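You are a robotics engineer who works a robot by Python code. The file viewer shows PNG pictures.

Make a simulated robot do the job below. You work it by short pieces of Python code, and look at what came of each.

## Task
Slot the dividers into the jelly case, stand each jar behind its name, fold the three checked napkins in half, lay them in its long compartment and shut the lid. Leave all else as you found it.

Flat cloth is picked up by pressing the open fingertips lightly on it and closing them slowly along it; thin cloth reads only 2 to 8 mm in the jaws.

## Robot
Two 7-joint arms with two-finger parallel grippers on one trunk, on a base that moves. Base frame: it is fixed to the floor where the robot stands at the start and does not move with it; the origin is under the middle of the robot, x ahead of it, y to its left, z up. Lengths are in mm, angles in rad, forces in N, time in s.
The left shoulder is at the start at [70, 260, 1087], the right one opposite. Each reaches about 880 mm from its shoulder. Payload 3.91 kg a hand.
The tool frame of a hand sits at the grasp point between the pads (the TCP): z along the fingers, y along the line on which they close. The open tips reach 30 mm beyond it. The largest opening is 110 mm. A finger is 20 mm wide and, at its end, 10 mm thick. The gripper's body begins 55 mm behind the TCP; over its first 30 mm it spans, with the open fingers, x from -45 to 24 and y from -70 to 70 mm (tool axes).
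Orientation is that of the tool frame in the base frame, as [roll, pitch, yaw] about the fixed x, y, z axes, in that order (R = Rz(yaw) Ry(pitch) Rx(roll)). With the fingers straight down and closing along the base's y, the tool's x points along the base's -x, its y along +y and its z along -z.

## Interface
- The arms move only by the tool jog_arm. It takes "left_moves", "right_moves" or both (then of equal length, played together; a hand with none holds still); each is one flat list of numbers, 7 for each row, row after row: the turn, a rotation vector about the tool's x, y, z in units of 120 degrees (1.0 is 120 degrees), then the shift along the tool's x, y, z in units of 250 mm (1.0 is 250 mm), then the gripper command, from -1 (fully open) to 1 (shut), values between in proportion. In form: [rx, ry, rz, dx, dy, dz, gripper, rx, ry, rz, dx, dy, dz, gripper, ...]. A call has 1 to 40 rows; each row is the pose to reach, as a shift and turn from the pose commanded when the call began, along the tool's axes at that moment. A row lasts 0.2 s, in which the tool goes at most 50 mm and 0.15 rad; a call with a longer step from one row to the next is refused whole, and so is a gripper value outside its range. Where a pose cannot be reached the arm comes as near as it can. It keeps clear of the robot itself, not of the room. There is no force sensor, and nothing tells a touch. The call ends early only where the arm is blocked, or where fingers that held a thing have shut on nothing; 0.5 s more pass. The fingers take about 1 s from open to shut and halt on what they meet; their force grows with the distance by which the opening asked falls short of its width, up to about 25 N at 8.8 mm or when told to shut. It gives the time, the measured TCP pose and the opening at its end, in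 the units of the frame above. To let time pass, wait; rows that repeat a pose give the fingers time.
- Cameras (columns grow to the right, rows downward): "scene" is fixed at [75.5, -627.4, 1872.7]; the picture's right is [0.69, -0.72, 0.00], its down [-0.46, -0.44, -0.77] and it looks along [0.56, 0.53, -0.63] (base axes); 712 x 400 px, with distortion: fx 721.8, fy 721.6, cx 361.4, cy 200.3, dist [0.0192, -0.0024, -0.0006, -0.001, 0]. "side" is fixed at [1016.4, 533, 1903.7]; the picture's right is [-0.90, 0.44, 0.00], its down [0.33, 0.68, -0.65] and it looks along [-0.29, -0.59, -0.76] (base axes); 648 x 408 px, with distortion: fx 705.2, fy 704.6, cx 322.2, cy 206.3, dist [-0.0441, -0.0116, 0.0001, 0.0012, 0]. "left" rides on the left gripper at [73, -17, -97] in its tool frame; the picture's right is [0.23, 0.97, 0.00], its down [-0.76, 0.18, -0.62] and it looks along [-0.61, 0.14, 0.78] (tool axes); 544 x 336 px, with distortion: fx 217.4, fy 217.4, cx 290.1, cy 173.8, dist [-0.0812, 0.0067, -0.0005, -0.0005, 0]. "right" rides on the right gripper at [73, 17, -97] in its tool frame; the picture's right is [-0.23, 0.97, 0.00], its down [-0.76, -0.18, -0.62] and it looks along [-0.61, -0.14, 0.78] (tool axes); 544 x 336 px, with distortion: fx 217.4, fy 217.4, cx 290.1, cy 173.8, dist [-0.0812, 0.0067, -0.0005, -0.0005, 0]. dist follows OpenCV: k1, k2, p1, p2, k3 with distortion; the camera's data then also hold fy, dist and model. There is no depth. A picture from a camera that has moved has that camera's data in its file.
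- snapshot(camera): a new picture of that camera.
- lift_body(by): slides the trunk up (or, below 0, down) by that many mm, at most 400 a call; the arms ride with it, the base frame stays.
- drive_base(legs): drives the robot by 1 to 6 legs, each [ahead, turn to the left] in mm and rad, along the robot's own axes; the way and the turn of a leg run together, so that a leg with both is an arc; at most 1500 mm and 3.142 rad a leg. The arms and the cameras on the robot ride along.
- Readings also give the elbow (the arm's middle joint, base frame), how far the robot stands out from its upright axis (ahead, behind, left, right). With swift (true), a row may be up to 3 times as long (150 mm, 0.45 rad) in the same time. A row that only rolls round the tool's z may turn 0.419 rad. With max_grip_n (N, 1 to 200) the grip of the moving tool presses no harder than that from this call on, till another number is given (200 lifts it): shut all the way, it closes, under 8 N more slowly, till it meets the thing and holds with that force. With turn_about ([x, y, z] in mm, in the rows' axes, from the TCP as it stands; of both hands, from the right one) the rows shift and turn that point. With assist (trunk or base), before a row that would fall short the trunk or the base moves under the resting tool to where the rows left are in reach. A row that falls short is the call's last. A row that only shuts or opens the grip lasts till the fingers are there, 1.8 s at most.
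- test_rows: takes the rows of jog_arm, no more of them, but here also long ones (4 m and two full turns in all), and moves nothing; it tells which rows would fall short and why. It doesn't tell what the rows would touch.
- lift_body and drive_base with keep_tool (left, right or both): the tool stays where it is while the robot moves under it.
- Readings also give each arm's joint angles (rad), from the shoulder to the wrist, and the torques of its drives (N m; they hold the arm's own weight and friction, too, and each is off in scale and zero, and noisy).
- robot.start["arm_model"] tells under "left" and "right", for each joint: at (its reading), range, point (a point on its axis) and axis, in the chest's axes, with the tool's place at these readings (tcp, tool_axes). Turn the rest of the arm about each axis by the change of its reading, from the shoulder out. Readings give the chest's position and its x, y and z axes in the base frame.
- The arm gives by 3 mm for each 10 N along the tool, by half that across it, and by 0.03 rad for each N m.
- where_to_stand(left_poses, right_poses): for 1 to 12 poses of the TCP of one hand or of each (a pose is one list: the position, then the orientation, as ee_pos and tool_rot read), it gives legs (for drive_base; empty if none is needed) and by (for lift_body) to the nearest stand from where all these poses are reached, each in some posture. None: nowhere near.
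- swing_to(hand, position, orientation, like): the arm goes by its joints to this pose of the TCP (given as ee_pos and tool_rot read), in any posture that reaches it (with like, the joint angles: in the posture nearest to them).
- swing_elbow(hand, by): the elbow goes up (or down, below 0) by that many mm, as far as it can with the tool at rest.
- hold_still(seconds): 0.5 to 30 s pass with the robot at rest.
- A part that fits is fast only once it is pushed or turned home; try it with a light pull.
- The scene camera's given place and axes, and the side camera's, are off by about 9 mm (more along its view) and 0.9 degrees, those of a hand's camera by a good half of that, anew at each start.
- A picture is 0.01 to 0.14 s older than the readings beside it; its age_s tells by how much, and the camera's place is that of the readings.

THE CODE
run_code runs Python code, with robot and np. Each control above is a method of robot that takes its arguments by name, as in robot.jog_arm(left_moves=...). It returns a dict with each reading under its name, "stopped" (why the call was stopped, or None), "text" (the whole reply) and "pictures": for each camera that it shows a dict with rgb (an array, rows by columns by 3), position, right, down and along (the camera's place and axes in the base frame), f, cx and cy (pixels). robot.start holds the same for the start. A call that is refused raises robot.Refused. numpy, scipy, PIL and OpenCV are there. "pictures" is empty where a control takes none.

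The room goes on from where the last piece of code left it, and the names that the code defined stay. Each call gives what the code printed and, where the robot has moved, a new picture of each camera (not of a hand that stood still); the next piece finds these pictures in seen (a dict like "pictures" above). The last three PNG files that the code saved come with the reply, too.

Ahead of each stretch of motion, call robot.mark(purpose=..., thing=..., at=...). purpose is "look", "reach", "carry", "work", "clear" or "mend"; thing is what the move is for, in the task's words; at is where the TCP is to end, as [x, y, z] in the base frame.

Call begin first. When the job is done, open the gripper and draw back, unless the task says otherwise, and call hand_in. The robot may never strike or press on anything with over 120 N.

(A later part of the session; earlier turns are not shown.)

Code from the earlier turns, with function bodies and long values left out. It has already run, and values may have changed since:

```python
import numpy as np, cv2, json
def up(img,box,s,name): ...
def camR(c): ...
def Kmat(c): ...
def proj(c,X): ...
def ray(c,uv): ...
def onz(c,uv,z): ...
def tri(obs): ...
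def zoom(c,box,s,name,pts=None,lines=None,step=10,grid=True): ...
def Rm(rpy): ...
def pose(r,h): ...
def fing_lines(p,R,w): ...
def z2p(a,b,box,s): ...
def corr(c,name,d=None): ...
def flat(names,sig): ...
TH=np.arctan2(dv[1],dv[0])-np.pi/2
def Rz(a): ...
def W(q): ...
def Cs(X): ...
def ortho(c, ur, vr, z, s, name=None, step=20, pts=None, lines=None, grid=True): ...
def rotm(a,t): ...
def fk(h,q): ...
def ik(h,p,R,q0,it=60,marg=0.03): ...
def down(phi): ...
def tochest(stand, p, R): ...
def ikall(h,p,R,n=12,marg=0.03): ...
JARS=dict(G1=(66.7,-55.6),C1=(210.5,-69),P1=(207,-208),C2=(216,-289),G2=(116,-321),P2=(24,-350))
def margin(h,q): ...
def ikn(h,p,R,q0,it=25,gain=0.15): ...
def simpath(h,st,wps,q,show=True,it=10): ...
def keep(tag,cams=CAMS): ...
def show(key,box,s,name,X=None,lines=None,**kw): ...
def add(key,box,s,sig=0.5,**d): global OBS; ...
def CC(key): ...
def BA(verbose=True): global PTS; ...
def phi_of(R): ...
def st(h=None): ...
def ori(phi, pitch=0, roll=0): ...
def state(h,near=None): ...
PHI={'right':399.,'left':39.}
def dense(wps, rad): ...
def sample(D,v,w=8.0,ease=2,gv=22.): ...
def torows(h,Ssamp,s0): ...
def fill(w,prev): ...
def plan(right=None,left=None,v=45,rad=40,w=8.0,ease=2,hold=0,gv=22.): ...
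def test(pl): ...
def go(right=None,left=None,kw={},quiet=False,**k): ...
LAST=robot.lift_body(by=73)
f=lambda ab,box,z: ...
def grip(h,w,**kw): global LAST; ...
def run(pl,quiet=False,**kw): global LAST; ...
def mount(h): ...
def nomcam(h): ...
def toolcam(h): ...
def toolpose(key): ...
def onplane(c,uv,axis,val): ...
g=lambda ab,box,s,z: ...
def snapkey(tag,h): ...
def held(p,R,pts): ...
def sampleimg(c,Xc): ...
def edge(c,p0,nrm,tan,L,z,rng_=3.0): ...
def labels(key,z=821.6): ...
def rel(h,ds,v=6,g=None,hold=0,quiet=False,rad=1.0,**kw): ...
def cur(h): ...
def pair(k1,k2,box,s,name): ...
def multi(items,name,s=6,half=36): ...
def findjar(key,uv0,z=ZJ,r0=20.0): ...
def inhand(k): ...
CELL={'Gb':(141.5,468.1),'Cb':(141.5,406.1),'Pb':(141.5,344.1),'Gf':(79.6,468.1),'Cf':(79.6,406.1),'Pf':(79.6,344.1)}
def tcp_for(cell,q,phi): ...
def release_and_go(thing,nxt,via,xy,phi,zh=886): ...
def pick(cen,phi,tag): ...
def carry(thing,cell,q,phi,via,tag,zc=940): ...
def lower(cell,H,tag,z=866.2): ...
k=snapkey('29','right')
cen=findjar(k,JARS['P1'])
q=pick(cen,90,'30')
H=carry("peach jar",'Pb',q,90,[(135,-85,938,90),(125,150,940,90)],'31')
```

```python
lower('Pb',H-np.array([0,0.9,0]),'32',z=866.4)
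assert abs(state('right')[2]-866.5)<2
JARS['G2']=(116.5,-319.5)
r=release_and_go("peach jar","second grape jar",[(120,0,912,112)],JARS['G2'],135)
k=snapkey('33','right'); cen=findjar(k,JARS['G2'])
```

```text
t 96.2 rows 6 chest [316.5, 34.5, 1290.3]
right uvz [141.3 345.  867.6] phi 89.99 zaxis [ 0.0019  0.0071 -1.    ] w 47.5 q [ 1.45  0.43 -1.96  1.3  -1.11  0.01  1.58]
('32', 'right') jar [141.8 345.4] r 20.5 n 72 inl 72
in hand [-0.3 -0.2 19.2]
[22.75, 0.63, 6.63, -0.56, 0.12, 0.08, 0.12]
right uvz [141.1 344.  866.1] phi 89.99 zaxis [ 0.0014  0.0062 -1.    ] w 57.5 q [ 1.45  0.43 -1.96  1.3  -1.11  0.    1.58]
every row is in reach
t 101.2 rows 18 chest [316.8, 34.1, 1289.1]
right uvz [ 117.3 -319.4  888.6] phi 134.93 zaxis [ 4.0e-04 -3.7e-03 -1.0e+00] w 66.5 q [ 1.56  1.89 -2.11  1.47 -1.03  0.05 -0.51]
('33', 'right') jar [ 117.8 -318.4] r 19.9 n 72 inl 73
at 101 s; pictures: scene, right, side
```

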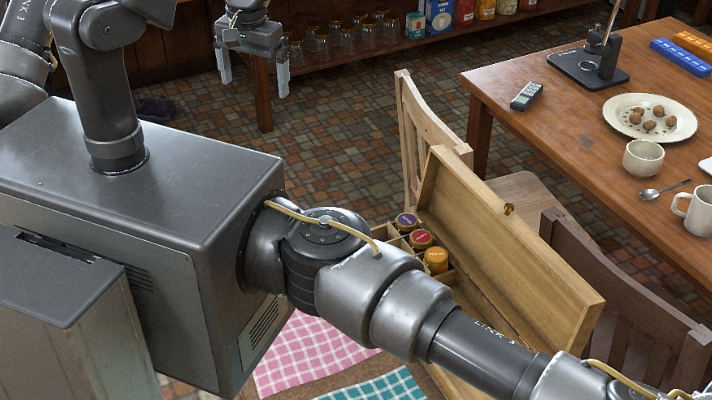

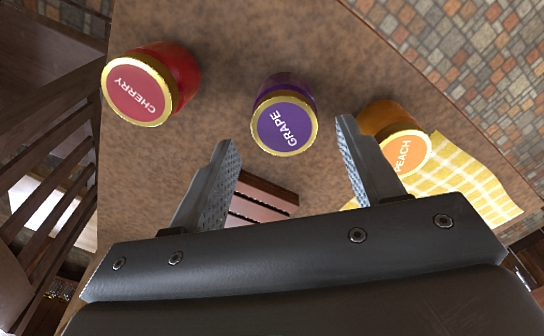

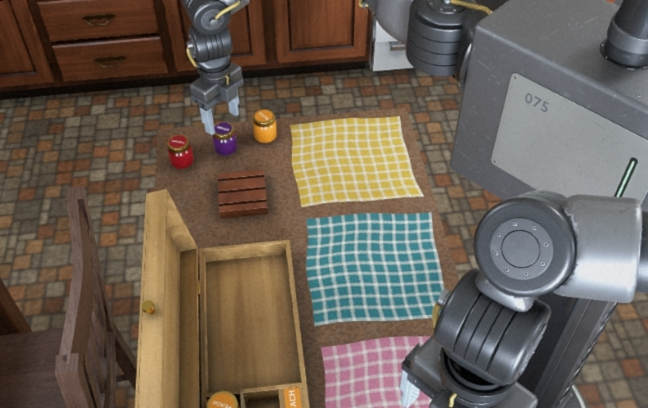

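```python
JARS['C2']=tuple(findjar(k,(217,-288)))
q=pick(cen,135,'34')
H=carry("second grape jar",'Gf',q,135,[(100,50,940,135)],'35')
```

```text
('33', 'right') jar [ 217.4 -288.2] r 20.0 n 72 inl 73
t 102.5 rows 5 chest [316.9, 34.1, 1289.1]
right uvz [ 117.9 -318.2  859.8] phi 135.3 zaxis [ 1.6e-03 -3.0e-04 -1.0e+00] w 60.5 q [ 1.58  1.84 -2.26  1.43 -0.9   0.09 -0.49]
right uvz [ 117.7 -318.4  860.5] phi 135.29 zaxis [ 1.e-03  7.e-04 -1.e+00] w 47.9 q [ 1.58  1.84 -2.25  1.43 -0.9   0.09 -0.49]
('34', 'right') jar [ 118.1 -318.7] r 20.0 n 72 inl 73
in hand [ 0.2  0.1 19.2]
every row is in reach
t 108.8 rows 24 chest [317.2, 34.0, 1290.5]
right uvz [ 81.6 469.2 922.8] phi 134.78 zaxis [-5.0e-04  1.6e-03 -1.0e+00] w 47.9 q [ 1.54  0.09 -1.96  1.07 -1.21  0.16  0.91]
('35', 'right') jar [ 81.7 469. ] r 20.1 n 72 inl 73
in hand [ 0.1  0.2 19.2]
('35', 'right') {'gN': 15.66, 'gF': 41.81, 'gL': nan, 'gR': 440.29, 'hN': 15.65, 'hF': 41.46, 'hL': 434.15, 'hR': 378.42, 'eN': nan, 'eF': nan, 'eL': 372.39, 'eR': nan}
bottom [ 81.72 469.09 841.77] cell (79.6, 468.1)
at 109 s; pictures: scene, right, side
```

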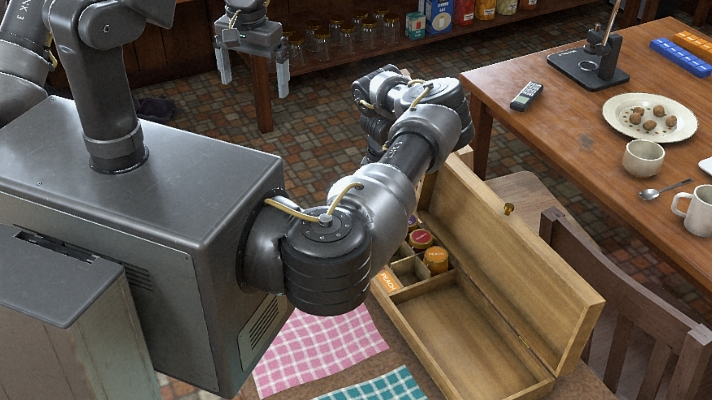

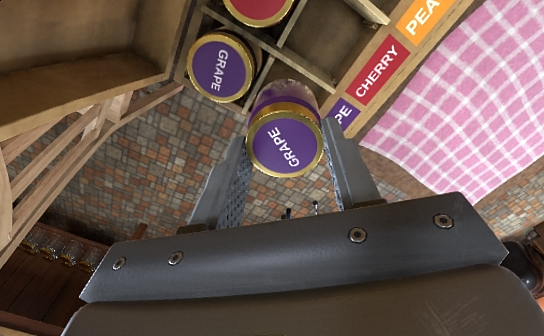

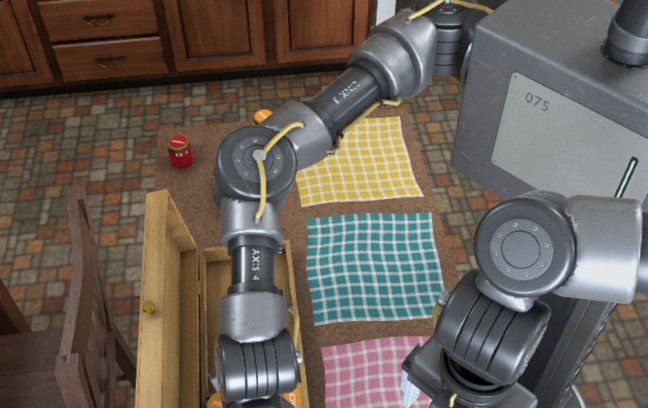

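```python
X,e=tri([(CC(('0','scene')),np.array([700,331.])),(CC(('0','side')),np.array([77,190.]))]); print('chair post',Cs(X).round(),e)
lower('Gf',H-np.array([0.2,0.1,0]),'36',z=866.4)
assert abs(state('right')[2]-866.5)<2.2
assert Cs(X)[0]>330 or Cs(X)[1]>-150
r=release_and_go("second grape jar","second cherry jar",[(100,50,912,135),(125,-120,912,135)],JARS['C2'],135)
k=snapkey('37','right'); cen=findjar(k,JARS['C2'])
```

```text
chair post [393. -87. 926.] [array([-0.2,  0.1]), array([-0.1, -0.1])]
t 110.3 rows 6 chest [316.7, 34.6, 1290.5]
right uvz [ 80.  467.8 867.4] phi 134.76 zaxis [ 4.e-04  4.e-04 -1.e+00] w 47.9 q [ 1.44  0.06 -2.    0.96 -1.14  0.13  0.86]
('36', 'right') jar [ 80.2 467.8] r 20.1 n 72 inl 73
in hand [ 0.1  0.2 19.2]
[24.1, -1.45, 5.55, -1.46, 0.37, -0.13, 0.15]
right uvz [ 79.9 468.  867.1] phi 134.78 zaxis [ 0.0014  0.0011 -1.    ] w 56.9 q [ 1.44  0.06 -2.    0.96 -1.14  0.13  0.86]
every row is in reach
t 115.8 rows 21 chest [316.6, 34.2, 1289.2]
right uvz [ 217.6 -289.   887.1] phi 135.4 zaxis [-0.0017  0.0043 -1.    ] w 67.0 q [ 1.45  1.58 -2.1   1.13 -0.97  0.27 -0.48]
('37', 'right') jar [ 216.8 -288.8] r 19.9 n 72 inl 73
at 116 s; pictures: scene, right, side
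```

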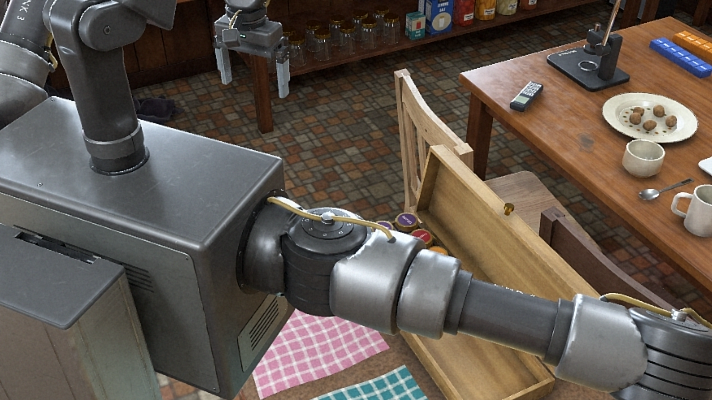

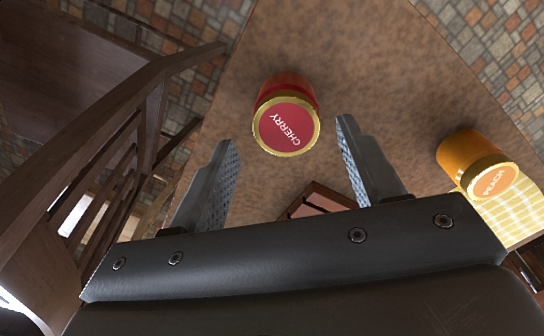

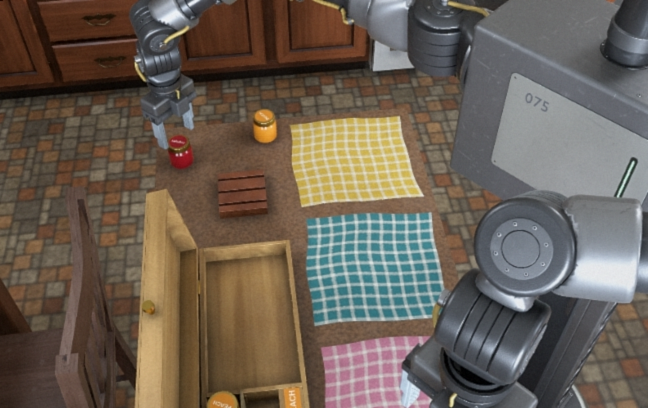

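```python
q=pick(cen,135,'38')
H=carry("second cherry jar",'Cf',q,135,[(122,-110,940,135),(98,80,940,135)],'39')
```

```text
t 117.0 rows 4 chest [316.7, 34.1, 1289.2]
right uvz [ 218.  -288.2  859.7] phi 134.82 zaxis [ 0.0012 -0.0084 -1.    ] w 59.9 q [ 1.36  1.53 -2.16  1.11 -0.83  0.3  -0.39]
right uvz [ 217.5 -287.9  859.9] phi 134.82 zaxis [ 5.0e-04 -7.3e-03 -1.0e+00] w 47.6 q [ 1.36  1.53 -2.16  1.11 -0.83  0.31 -0.39]
('38', 'right') jar [ 217.4 -287.8] r 20.2 n 72 inl 73
in hand [-0.4  0.1 19.2]
every row is in reach
t 123.6 rows 22 chest [316.7, 34.6, 1290.3]
right uvz [ 81.3 406.3 925. ] phi 134.81 zaxis [-0.0013  0.0039 -1.    ] w 47.6 q [ 1.54  0.29 -1.9   1.38 -1.23  0.03  1.  ]
('39', 'right') jar [ 81.  406.4] r 20.4 n 64 inl 64
in hand [-0.4  0.2 19.2]
('39', 'right') {'gN': 14.53, 'gF': nan, 'gL': 497.18, 'gR': nan, 'hN': 14.63, 'hF': nan, 'hL': nan, 'hR': 378.86, 'eN': 14.68, 'eF': 40.62, 'eL': 372.86, 'eR': 316.85}
bottom [ 80.96 406.65 843.97] cell (79.6, 406.1)
at 124 s; pictures: scene, right, side
```

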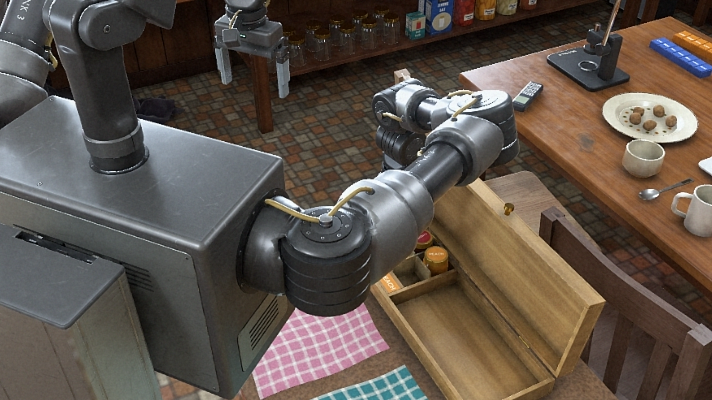

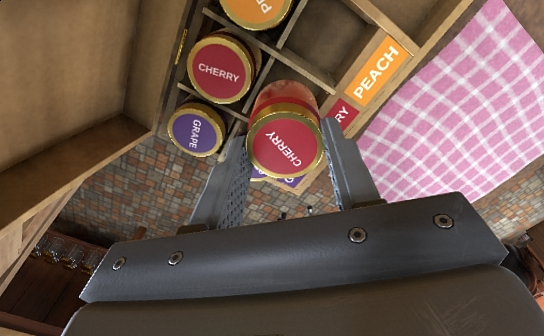

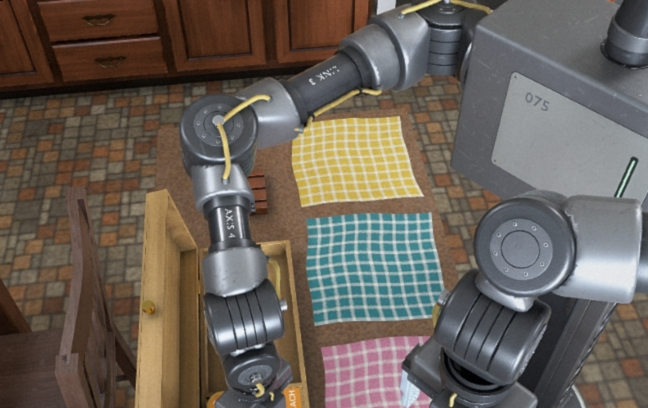

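```python
lower('Cf',H+np.array([0.6,-0.2,0]),'40',z=866.0)
assert abs(state('right')[2]-866.5)<2.2
JARS['P2']=(23.8,-349.6)
r=release_and_go("second cherry jar","second peach jar",[(85,-20,912,135)],JARS['P2'],135)
k=snapkey('41','right'); cen=findjar(k,JARS['P2'])
```

```text
t 125.2 rows 6 chest [316.6, 34.5, 1290.7]
right uvz [ 79.8 406.  867. ] phi 134.81 zaxis [-2.0e-04  4.2e-03 -1.0e+00] w 47.6 q [ 1.44  0.26 -1.96  1.28 -1.13 -0.    0.95]
('40', 'right') jar [ 79.6 406.2] r 20.3 n 66 inl 66
in hand [-0.5  0.2 19.2]
[23.23, 0.33, 6.46, -0.66, 0.04, 0.09, 0.12]
right uvz [ 80.  405.7 866.1] phi 134.81 zaxis [-4.0e-04  4.2e-03 -1.0e+00] w 57.6 q [ 1.44  0.26 -1.96  1.28 -1.13 -0.    0.95]
every row is in reach
t 130.6 rows 21 chest [316.8, 34.1, 1291.6]
right uvz [  23.7 -350.3  887.9] phi 134.9 zaxis [-0.0033 -0.003  -1.    ] w 66.6 q [ 1.53  2.13 -2.11  1.65 -1.   -0.02 -0.6 ]
('41', 'right') jar [  24.8 -348.5] r 20.3 n 72 inl 73
at 131 s; pictures: scene, right, side
```

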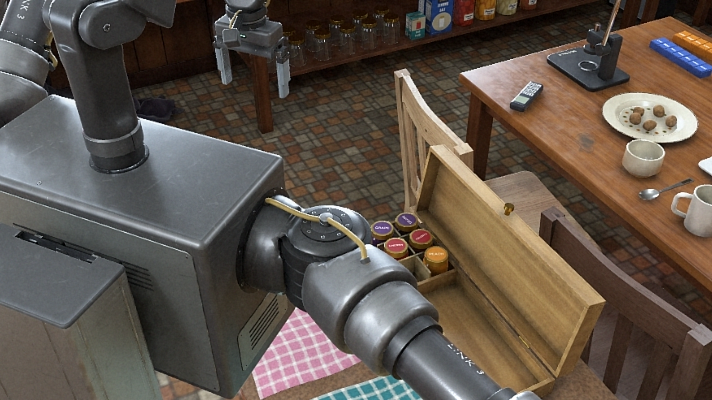

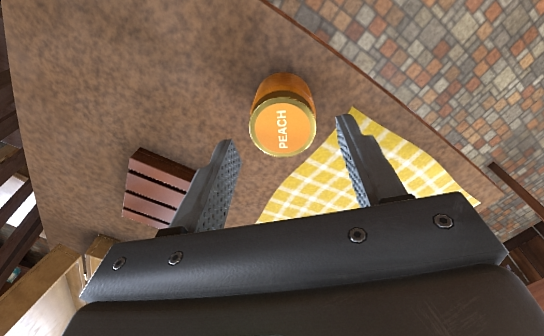

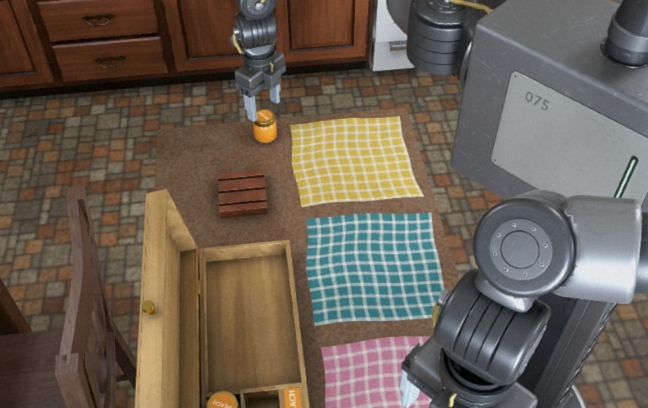

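```python
q=pick(cen,135,'42')
H=carry("second peach jar",'Pf',q,135,[(88,-10,940,135)],'43')
```

```text
t 131.8 rows 4 chest [316.5, 34.0, 1290.5]
right uvz [  25.6 -348.4  860.4] phi 135.18 zaxis [ 0.0029  0.0033 -1.    ] w 59.6 q [ 1.61  2.1  -2.23  1.6  -0.94 -0.03 -0.62]
right uvz [  25.2 -348.2  860.2] phi 135.18 zaxis [ 0.0027  0.0053 -1.    ] w 47.6 q [ 1.61  2.1  -2.23  1.6  -0.94 -0.03 -0.62]
('42', 'right') jar [  25.  -347.9] r 20.6 n 72 inl 72
in hand [-0.5  0.  19.2]
every row is in reach
t 137.7 rows 22 chest [316.9, 34.1, 1290.5]
right uvz [ 80.5 344.5 920.3] phi 135.17 zaxis [-0.003  -0.0029 -1.    ] w 47.6 q [ 1.56  0.44 -1.96  1.61 -1.19 -0.02  1.07]
('43', 'right') jar [ 80.4 344.5] r 20.6 n 72 inl 72
in hand [-0.5  0.2 19.2]
('43', 'right') {'gN': 15.87, 'gF': 41.55, 'gL': 497.02, 'gR': 440.21, 'hN': 15.66, 'hF': 41.85, 'hL': 434.2, 'hR': nan, 'eN': nan, 'eF': nan, 'eL': 371.98, 'eR': 316.39}
bottom [ 80.21 344.34 839.1 ] cell (79.6, 344.1)
at 138 s; pictures: scene, right, side
```

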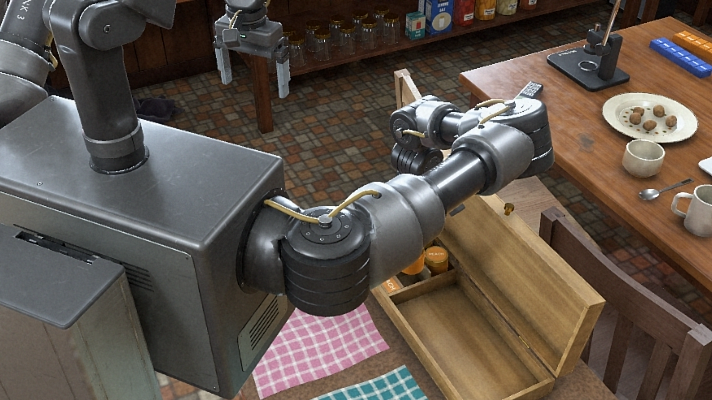

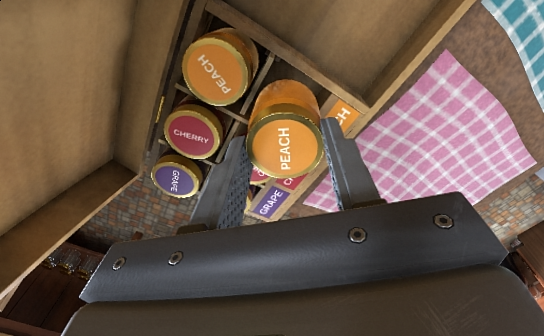

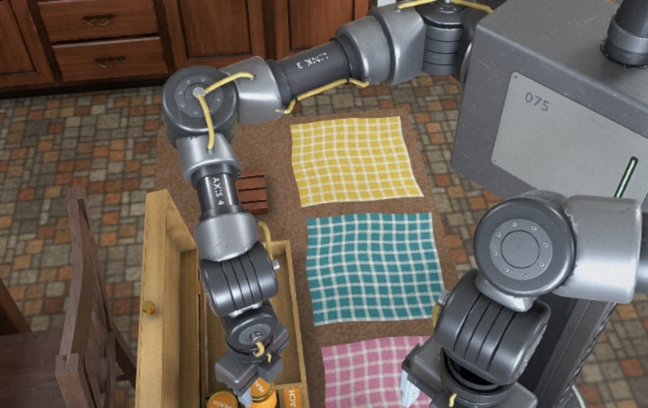

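```python
d=np.array(CELL['Pf'])-(H[:2]+np.array([-0.6,-0.4])); s=state('right',135)
rel('right',[(d[0],d[1],-3),(d[0],d[1],866.2-s[2])],v=12,rad=2); inhand(snapkey('44','right')); print(LAST['right_joint torques'])
assert abs(state('right')[2]-866.5)<2.2
robot.mark(purpose="clear",thing="second peach jar",at=list(W((80,344,930))))
grip('right',57); s=state('right',135)
r=go(right=[(s[0],s[1],885,135,0,0,57),(s[0]-5,s[1],925,133,0,0,57),(20,320,960,120,0,0,50)],rad=[4,25],v=35)
k=snapkey('45','right')
cp=np.array(LAST['chest position']); ax=np.array(LAST['chest axes']); print(Cs(cp).round(1),np.degrees(np.arctan2(ax[0][1],ax[0][0])-TH))
```

```text
t 139.2 rows 6 chest [316.9, 34.4, 1290.5]
right uvz [ 81.1 344.7 867.2] phi 135.18 zaxis [-0.0023 -0.0024 -1.    ] w 47.6 q [ 1.46  0.41 -1.98  1.52 -1.12 -0.07  1.  ]
('44', 'right') jar [ 80.8 344.9] r 20.7 n 72 inl 72
in hand [-0.5  0.2 19.2]
[22.65, 0.45, 7.13, -0.2, 0.32, -0.11, 0.03]
right uvz [ 80.7 343.8 866.9] phi 135.19 zaxis [-0.0019 -0.0017 -1.    ] w 57.6 q [ 1.46  0.42 -1.98  1.52 -1.12 -0.08  1.  ]
t 141.5 rows 6 chest [316.7, 34.2, 1290.6]
right uvz [ 19.2 320.9 960. ] phi 119.88 zaxis [ 0.0057 -0.0016 -1.    ] w 50.6 q [ 1.65  0.46 -1.94  1.94 -1.24 -0.06  1.62]
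[-463.6  170.  1290.6] 39.13488894326192
at 142 s; pictures: scene, right, side
```

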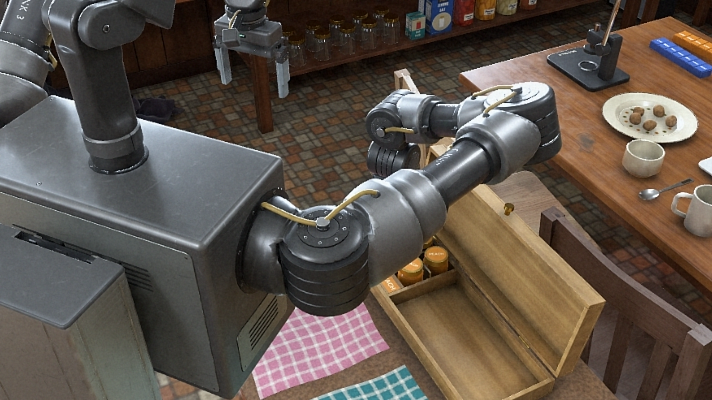

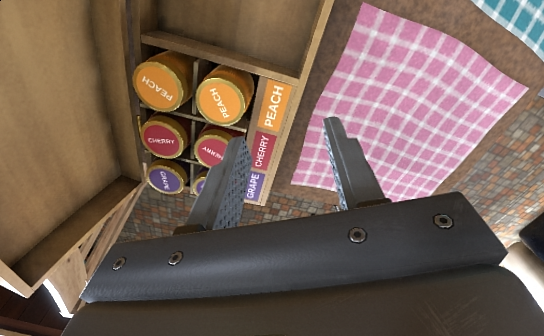

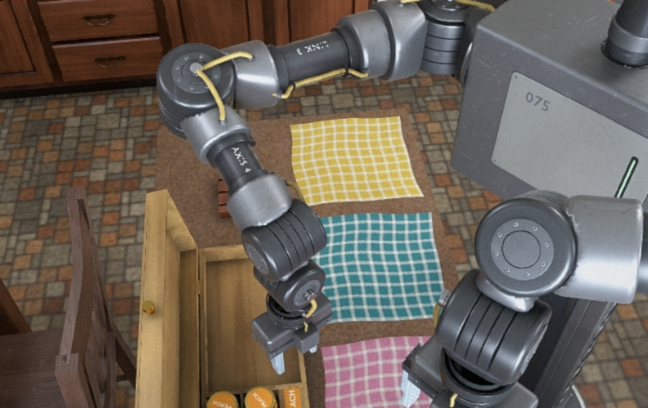

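```python
NAP=dict(pink=(-165,353),teal=(-166,54),yellow=(-166,-246))
def best(h,stn,q,phi,pitch=0,roll=0):
    p,R=tochest(stn,W(q),ori(phi,pitch,roll))
    q0=np.array([1.5,0.3,-2.0,1.5,-1.1,0.1,1.2]) if h=='right' else np.array([1.5,0.3,-2.0,1.5,-1.1,0.1,1.2])
    qq,e=ikn(h,p,R,q0,it=45); return margin(h,qq).min() if e<1 else -1,qq
poses=dict(pink=[(-165,353,809)],teal=[(-166,54,809)],yel=[(-166,-246,809)],mid=[(-10,158,935)],end=[(140,158,818)])
for cz in (1290,1200):
  for hd in (30,20,10,0,-10,-20,-35,-50):
    stn=(-464,170,hd,cz); row=[]
    for n,(c_,) in poses.items():
        mr,_=best('right',stn,(c_[0],c_[1]-110,c_[2]),90); ml,_=best('left',stn,(c_[0],c_[1]+110,c_[2]),-90)
        row.append(f"{n} {ml:5.2f} {mr:5.2f}")
    print(cz,hd,' | '.join(row))
keep('45',['scene','side'])
show(('45','scene'),(0,60,330,400),3,'a.png',step=20); show(('45','side'),(420,0,648,300),4,'b.png',step=20)
```

```text
1290 30 pink  0.42  0.33 | teal -1.00  0.10 | yel -1.00  0.40 | mid -1.00  0.12 | end -1.00  0.49
1290 20 pink  0.42  0.33 | teal  0.01  0.14 | yel -1.00  0.47 | mid  0.18  0.26 | end -1.00  0.47
1290 10 pink  0.42  0.22 | teal  0.13  0.22 | yel -1.00  0.57 | mid  0.38  0.39 | end -1.00  0.45
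1290 0 pink  0.33  0.10 | teal  0.24  0.32 | yel -1.00  0.59 | mid  0.41  0.41 | end  0.38  0.42
1290 -10 pink  0.23 -1.00 | teal  0.33  0.39 | yel -1.00  0.56 | mid  0.40  0.41 | end  0.45  0.03
1290 -20 pink  0.18 -1.00 | teal  0.33  0.39 | yel -1.00  0.52 | mid  0.29  0.23 | end  0.47 -1.00
1290 -35 pink  0.16 -1.00 | teal  0.26  0.35 | yel  0.14  0.49 | mid  0.07 -1.00 | end  0.50 -1.00
1290 -50 pink  0.22 -1.00 | teal  0.11  0.12 | yel  0.36  0.42 | mid -1.00 -1.00 | end  0.62 -1.00
1200 30 pink  0.41  0.24 | teal -1.00 -1.00 | yel -1.00  0.32 | mid -1.00 -1.00 | end -1.00  0.37
1200 20 pink  0.36  0.29 | teal -1.00 -1.00 | yel -1.00  0.40 | mid  0.19  0.14 | end -1.00  0.39
1200 10 pink  0.21  0.18 | teal  0.08 -1.00 | yel -1.00  0.40 | mid  0.39  0.31 | end  0.11  0.40
1200 0 pink  0.07  0.06 | teal  0.19  0.07 | yel -1.00  0.36 | mid  0.42  0.42 | end  0.38  0.39
1200 -10 pink -1.00 -1.00 | teal  0.30  0.21 | yel -1.00  0.36 | mid  0.35  0.43 | end  0.40  0.18
1200 -20 pink -1.00 -1.00 | teal  0.18  0.36 | yel -1.00  0.39 | mid  0.17  0.25 | end  0.40 -1.00
1200 -35 pink -1.00 -1.00 | teal -1.00  0.33 | yel  0.14  0.42 | mid -1.00 -1.00 | end  0.36 -1.00
1200 -50 pink -1.00 -1.00 | teal -1.00  0.10 | yel  0.36  0.41 | mid -1.00 -1.00 | end  0.32 -1.00
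at 142 s; pictures: a.png, b.png
```

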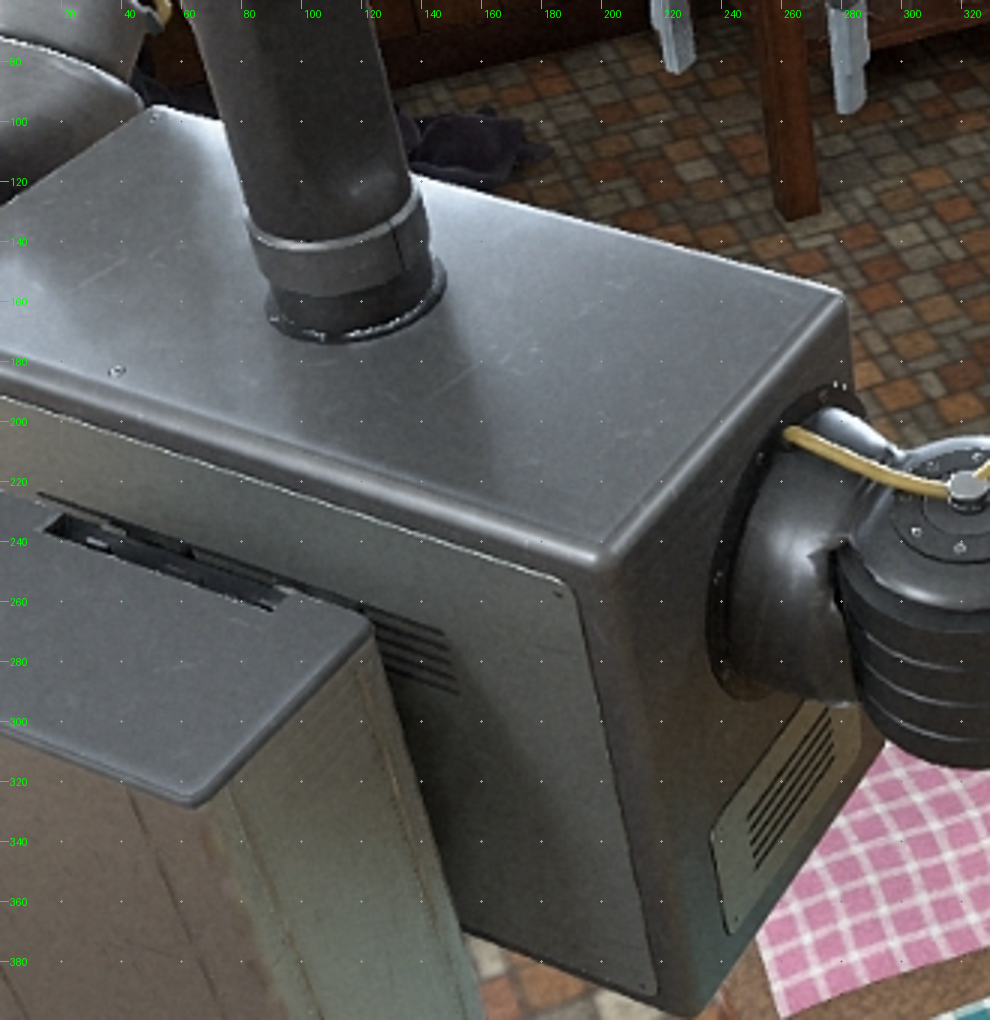

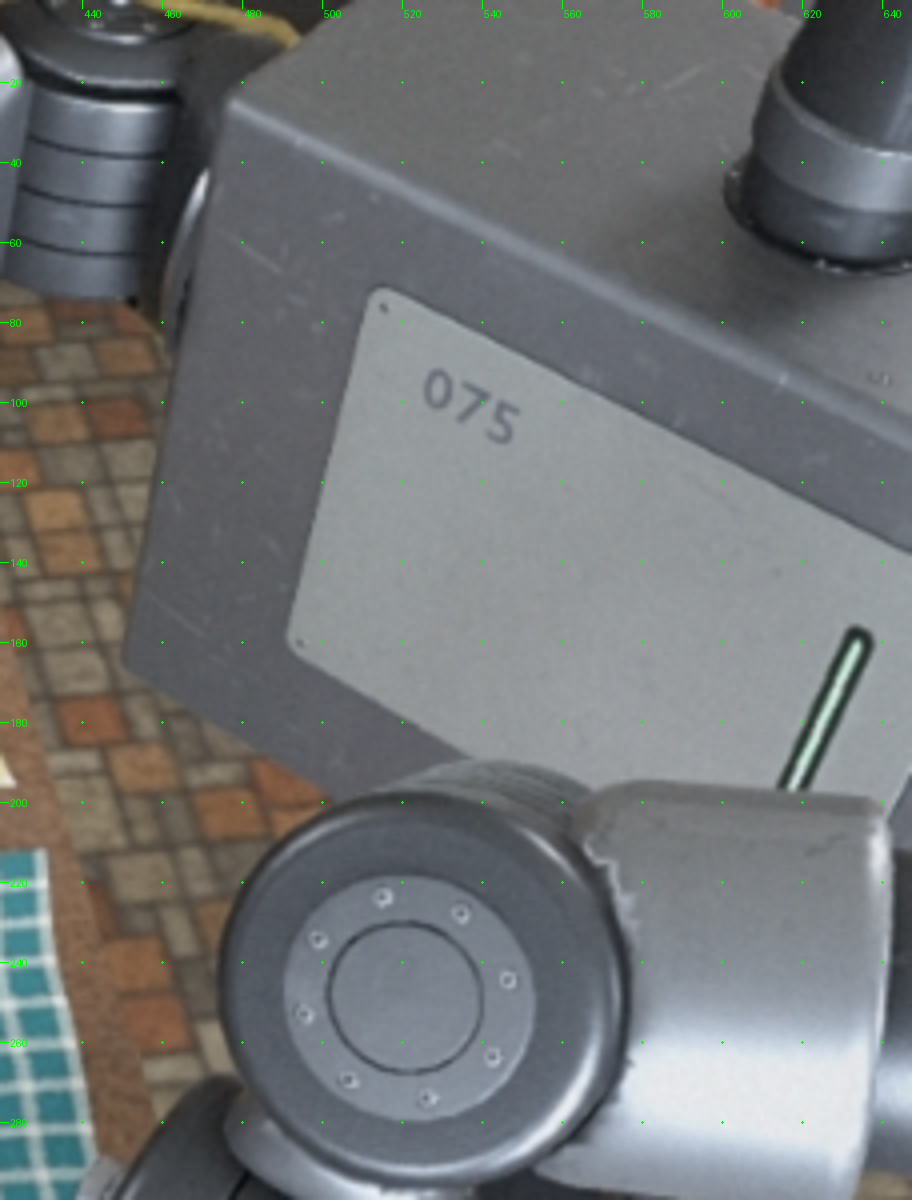

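```python
X,e=tri([(CC(('45','scene')),np.array([280,157.])),(CC(('45','side')),np.array([477,25.]))]); print('chest corner',((X-cp)@ax.T).round(),e)
for cz in (1290,1260):
  for hd in (6,4,2,0,-2):
    stn=(-464,170,hd,cz); row=[]
    for n,(c_,) in poses.items():
        if n=='yel': continue
        mr,_=best('right',stn,(c_[0],c_[1]-110,c_[2]),90); ml,_=best('left',stn,(c_[0],c_[1]+110,c_[2]),-90)
        row.append(f"{n} {ml:5.2f} {mr:5.2f}")
    print(cz,hd,' | '.join(row))
ortho(CC(('0','side')),(-330,0),(-110,220),780,4,'a.png',step=20)
ortho(CC(('0','left')),(-330,0),(190,520),780,4,'b.png',step=20)
ortho(CC(('0','side')),(-330,0),(-410,-80),780,4,'c.png',step=20)
```

```text
chest corner [ 131. -172.   81.] [array([ 0.2, -0. ]), array([0.2, 0. ])]
1290 6 pink  0.39  0.17 | teal  0.17  0.26 | mid  0.41  0.40 | end  0.13  0.44
1290 4 pink  0.37  0.15 | teal  0.19  0.28 | mid  0.41  0.40 | end  0.22  0.44
1290 2 pink  0.35  0.13 | teal  0.22  0.30 | mid  0.41  0.41 | end  0.31  0.43
1290 0 pink  0.33  0.10 | teal  0.24  0.32 | mid  0.41  0.41 | end  0.38  0.42
1290 -2 pink  0.30  0.08 | teal  0.26  0.35 | mid  0.41  0.41 | end  0.42  0.37
1260 6 pink  0.31  0.16 | teal  0.15  0.17 | mid  0.42  0.40 | end  0.19  0.42
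1260 4 pink  0.28  0.13 | teal  0.18  0.19 | mid  0.42  0.40 | end  0.27  0.42
1260 2 pink  0.26  0.11 | teal  0.20  0.21 | mid  0.42  0.41 | end  0.34  0.41
1260 0 pink  0.24  0.09 | teal  0.22  0.23 | mid  0.42  0.41 | end  0.40  0.41
1260 -2 pink  0.21  0.06 | teal  0.24  0.26 | mid  0.41  0.41 | end  0.41  0.40
at 142 s; pictures: a.png, b.png, c.png
```

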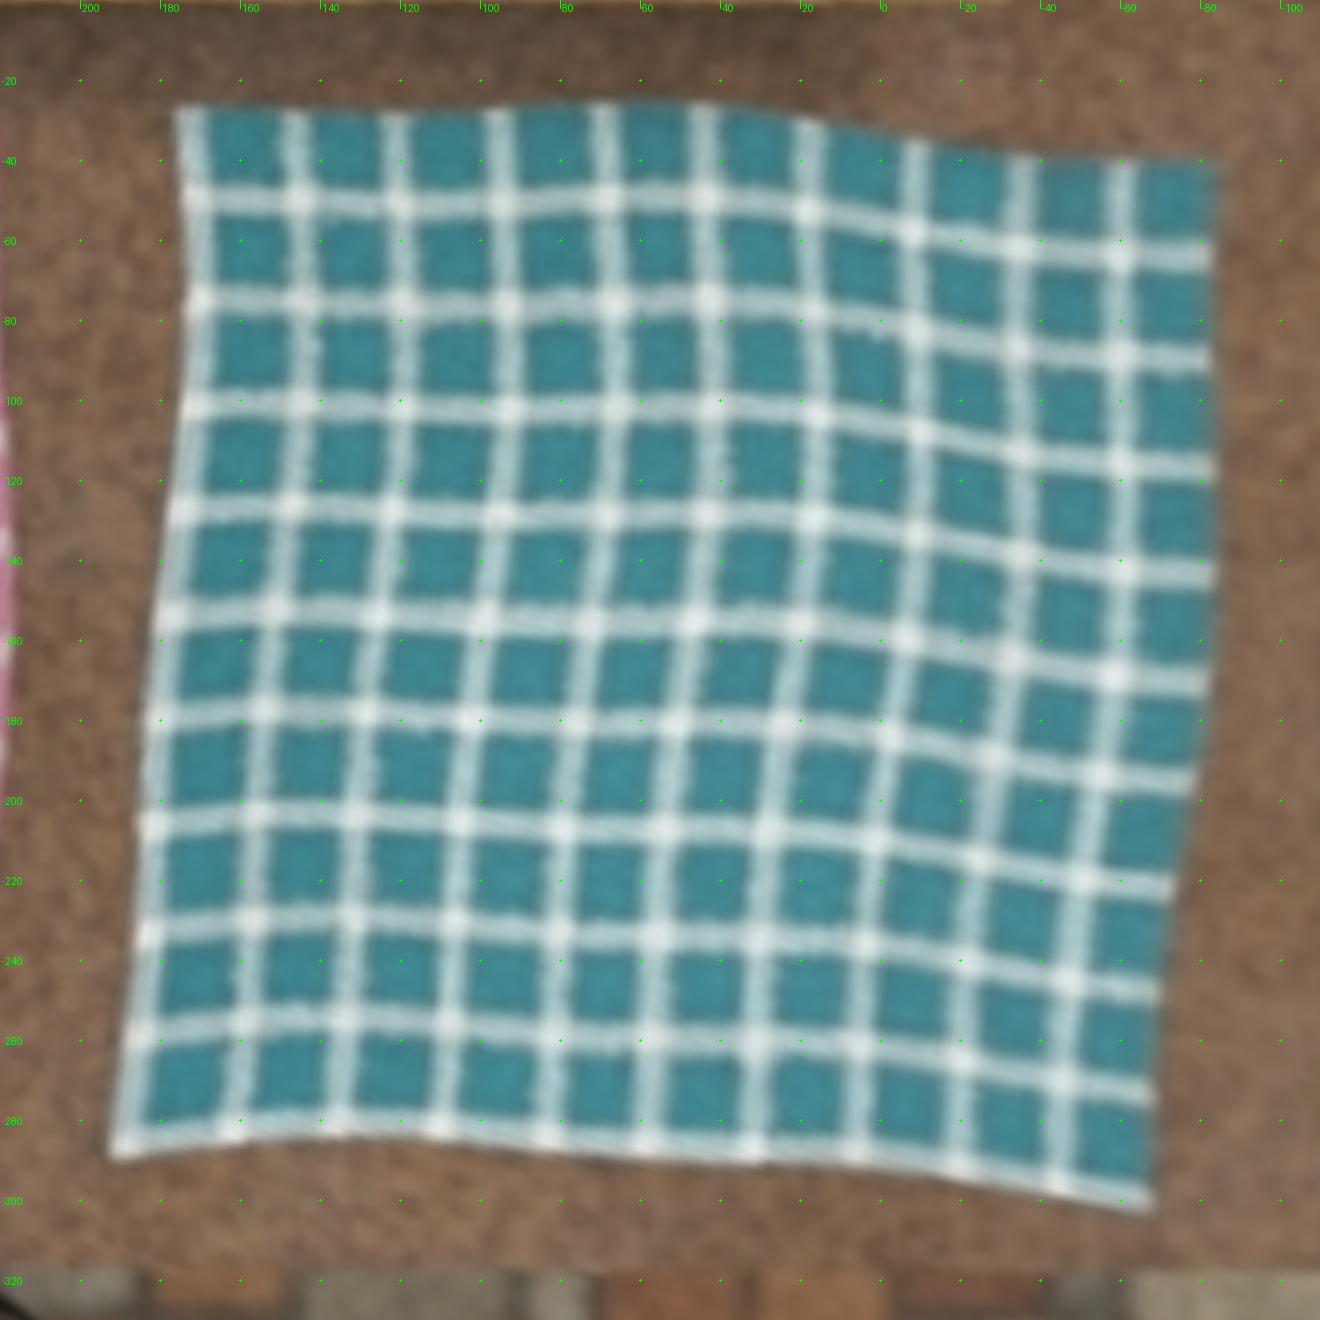

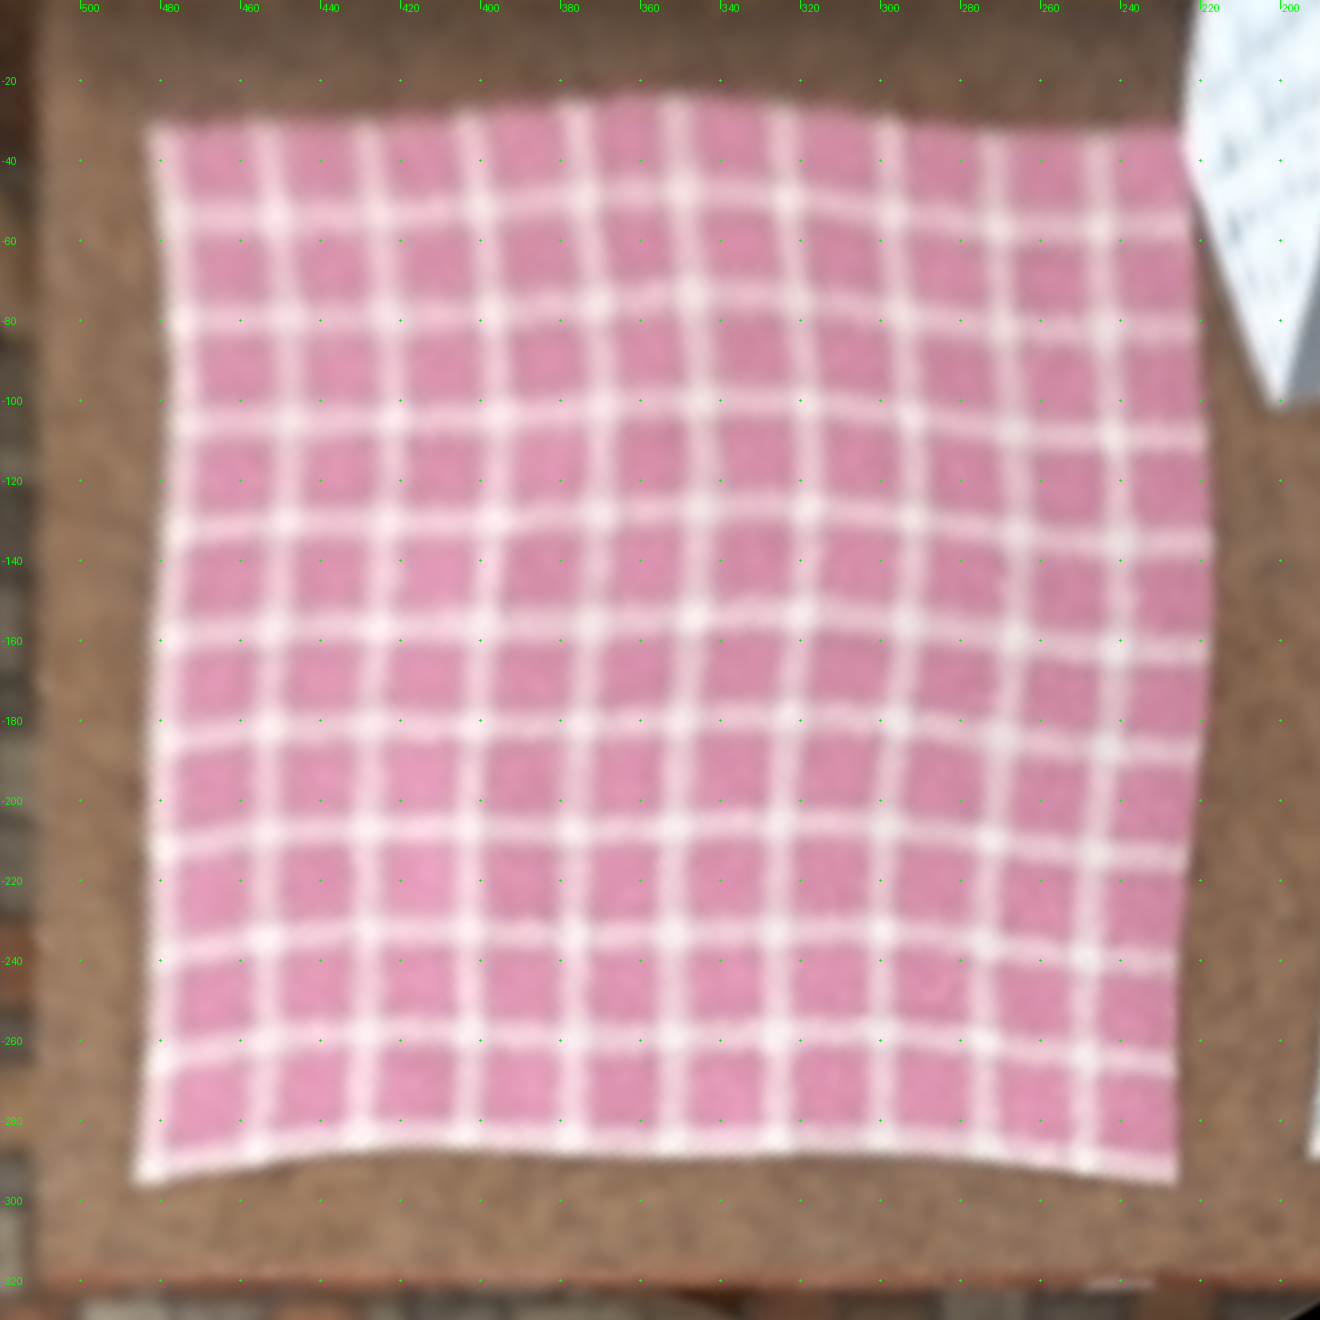

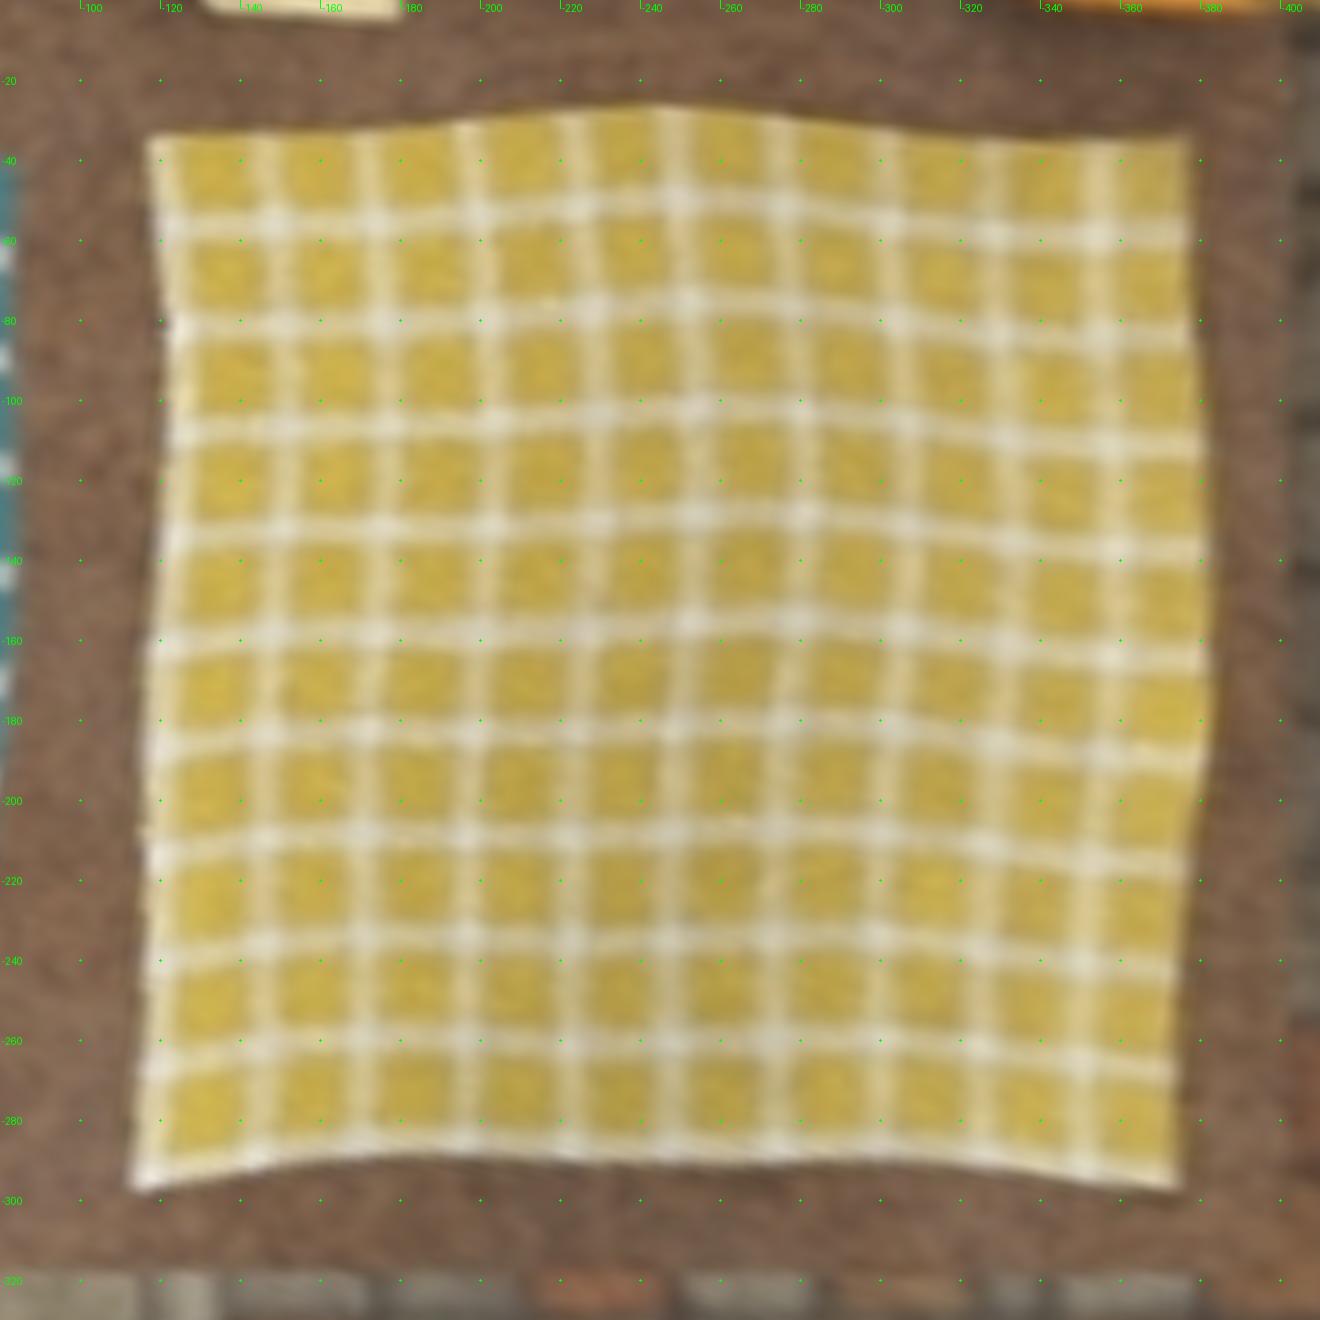

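```python
def drive(legs,**kw):
    global LAST
    h0=heading(); r=robot.drive_base(legs=legs,**kw); LAST=r
    dh=heading()-h0; kt=kw.get('keep_tool')
    for h in PHI:
        if kt not in(h,'both'): PHI[h]+=dh
    extra=[l for l in r['text'].split('\n') if not l.startswith(('clock','left_','right_','trunk travel','robot x','stands out','chest')) and 'joints allow a turn' not in l]
    print('base',Cs(LAST['chest position']).round(1),round(heading(),1),r['stopped'],extra); st(); return r
def heading():
    ax=np.array(LAST['chest axes']); return np.degrees(np.arctan2(ax[0][1],ax[0][0])-TH)
PIN=dict(teal=((-156,155),(-171.5,-55),-4),pink=((-161,455),(-164.5,244),-1),yellow=((-162.5,-143),(-167,-356),-1.2))
robot.mark(purpose="reach",thing="teal napkin",at=list(W((-171.5,-55,809))))
r=drive([[0,float(np.radians(2-heading()))]])
L,Rr_,a=PIN['teal']
pl=plan(left=[(-90,200,1020,-55,0,0,60),(L[0],L[1],900,-90+a,0,0,40),(L[0],L[1],835,-90+a,0,0,40)],right=[(-110,-45,930,86,0,0,44),(Rr_[0],Rr_[1],880,90+a,0,0,40),(Rr_[0],Rr_[1],835,90+a,0,0,40)],rad=[100,30],v=42); test(pl)
```

```text
base [-463.7  168.8 1290.6] 1.9 None []
left uvz [  48.6  295.3 1220.2] phi 1.99 zaxis [-1.6e-03  4.0e-04 -1.0e+00] w 110.0 q [ 2.25  0.2  -2.    1.68 -1.22  0.64  3.  ]
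right uvz [ 12.4  -2.8 959.8] phi 82.72 zaxis [ 0.0027 -0.0045 -1.    ] w 50.6 q [ 1.64  0.46 -1.94  1.94 -1.24 -0.06  1.62]
16 rows: every row is in reach
at 144 s; pictures: scene, right, left, side
```

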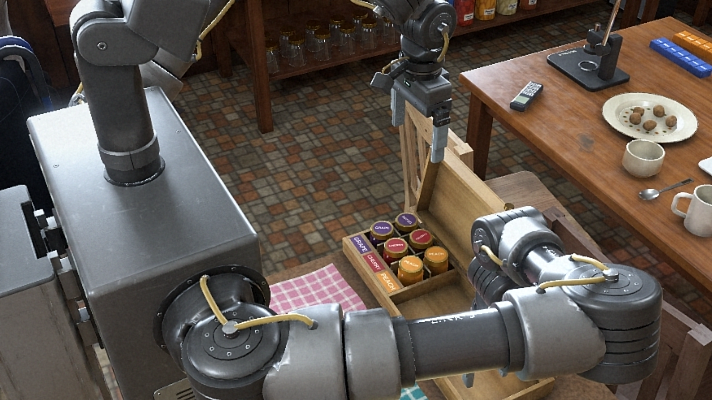

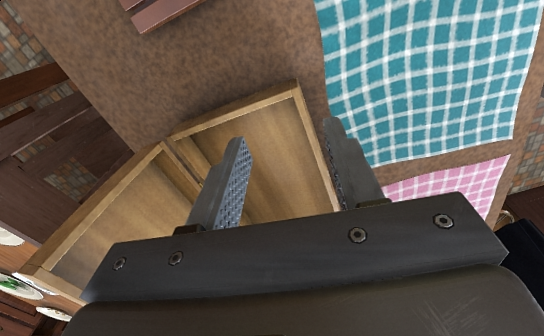

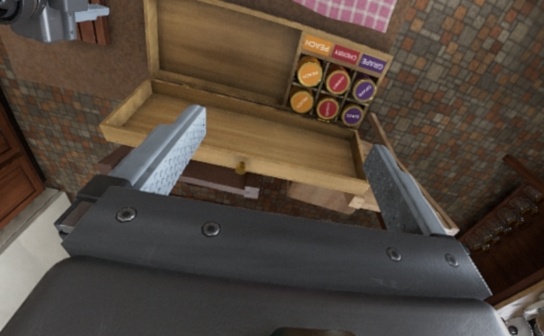

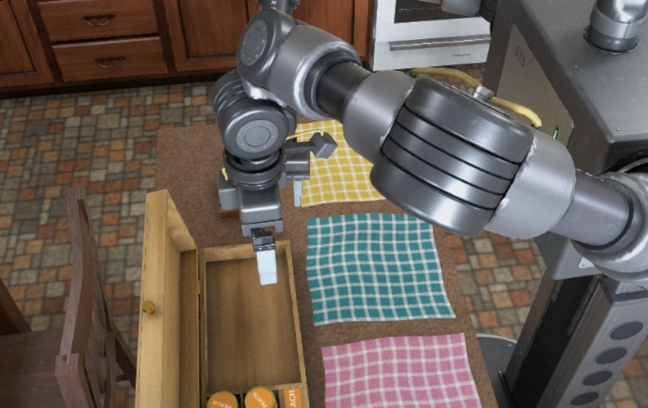

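```python
keep('46')
full=plan(left=[(-90,200,1020,-55,0,0,60),(L[0],L[1],900,-90+a,0,0,40),(L[0],L[1],808),(-156,190,945),(-40,263,940,-90),(40,263,925),(140,263,818)],right=[(-110,-45,930,86,0,0,44),(Rr_[0],Rr_[1],880,90+a,0,0,40),(Rr_[0],Rr_[1],808),(-165,-20,945),(-40,53,940,90),(40,53,925),(140,53,818)],rad=10,v=42); test(full)
r=run(pl)
kl=snapkey('47','left'); kr=snapkey('47','right')
ortho(CC(kl),(-260,-60),(60,220),780,5,'a.png',step=10,pts=[L]); ortho(CC(kr),(-270,-70),(-120,40),780,5,'b.png',step=10,pts=[Rr_])
```

```text
29 rows: every row is in reach
t 148.0 rows 16 chest [316.4, 33.8, 1290.0]
left uvz [-155.3  155.   834.8] phi -94.13 zaxis [-2.1e-03 -1.0e-04 -1.0e+00] w 39.8 q [ 1.36 -0.21 -2.1   1.83 -1.15 -0.32  1.92]
right uvz [-172.   -54.8  834.8] phi 86.1 zaxis [ 3.8e-03 -1.0e-04 -1.0e+00] w 41.6 q [ 1.27  0.56 -2.12  2.31 -1.18 -0.66  1.79]
at 148 s; pictures: scene, right, left, side, a.png, b.png
```

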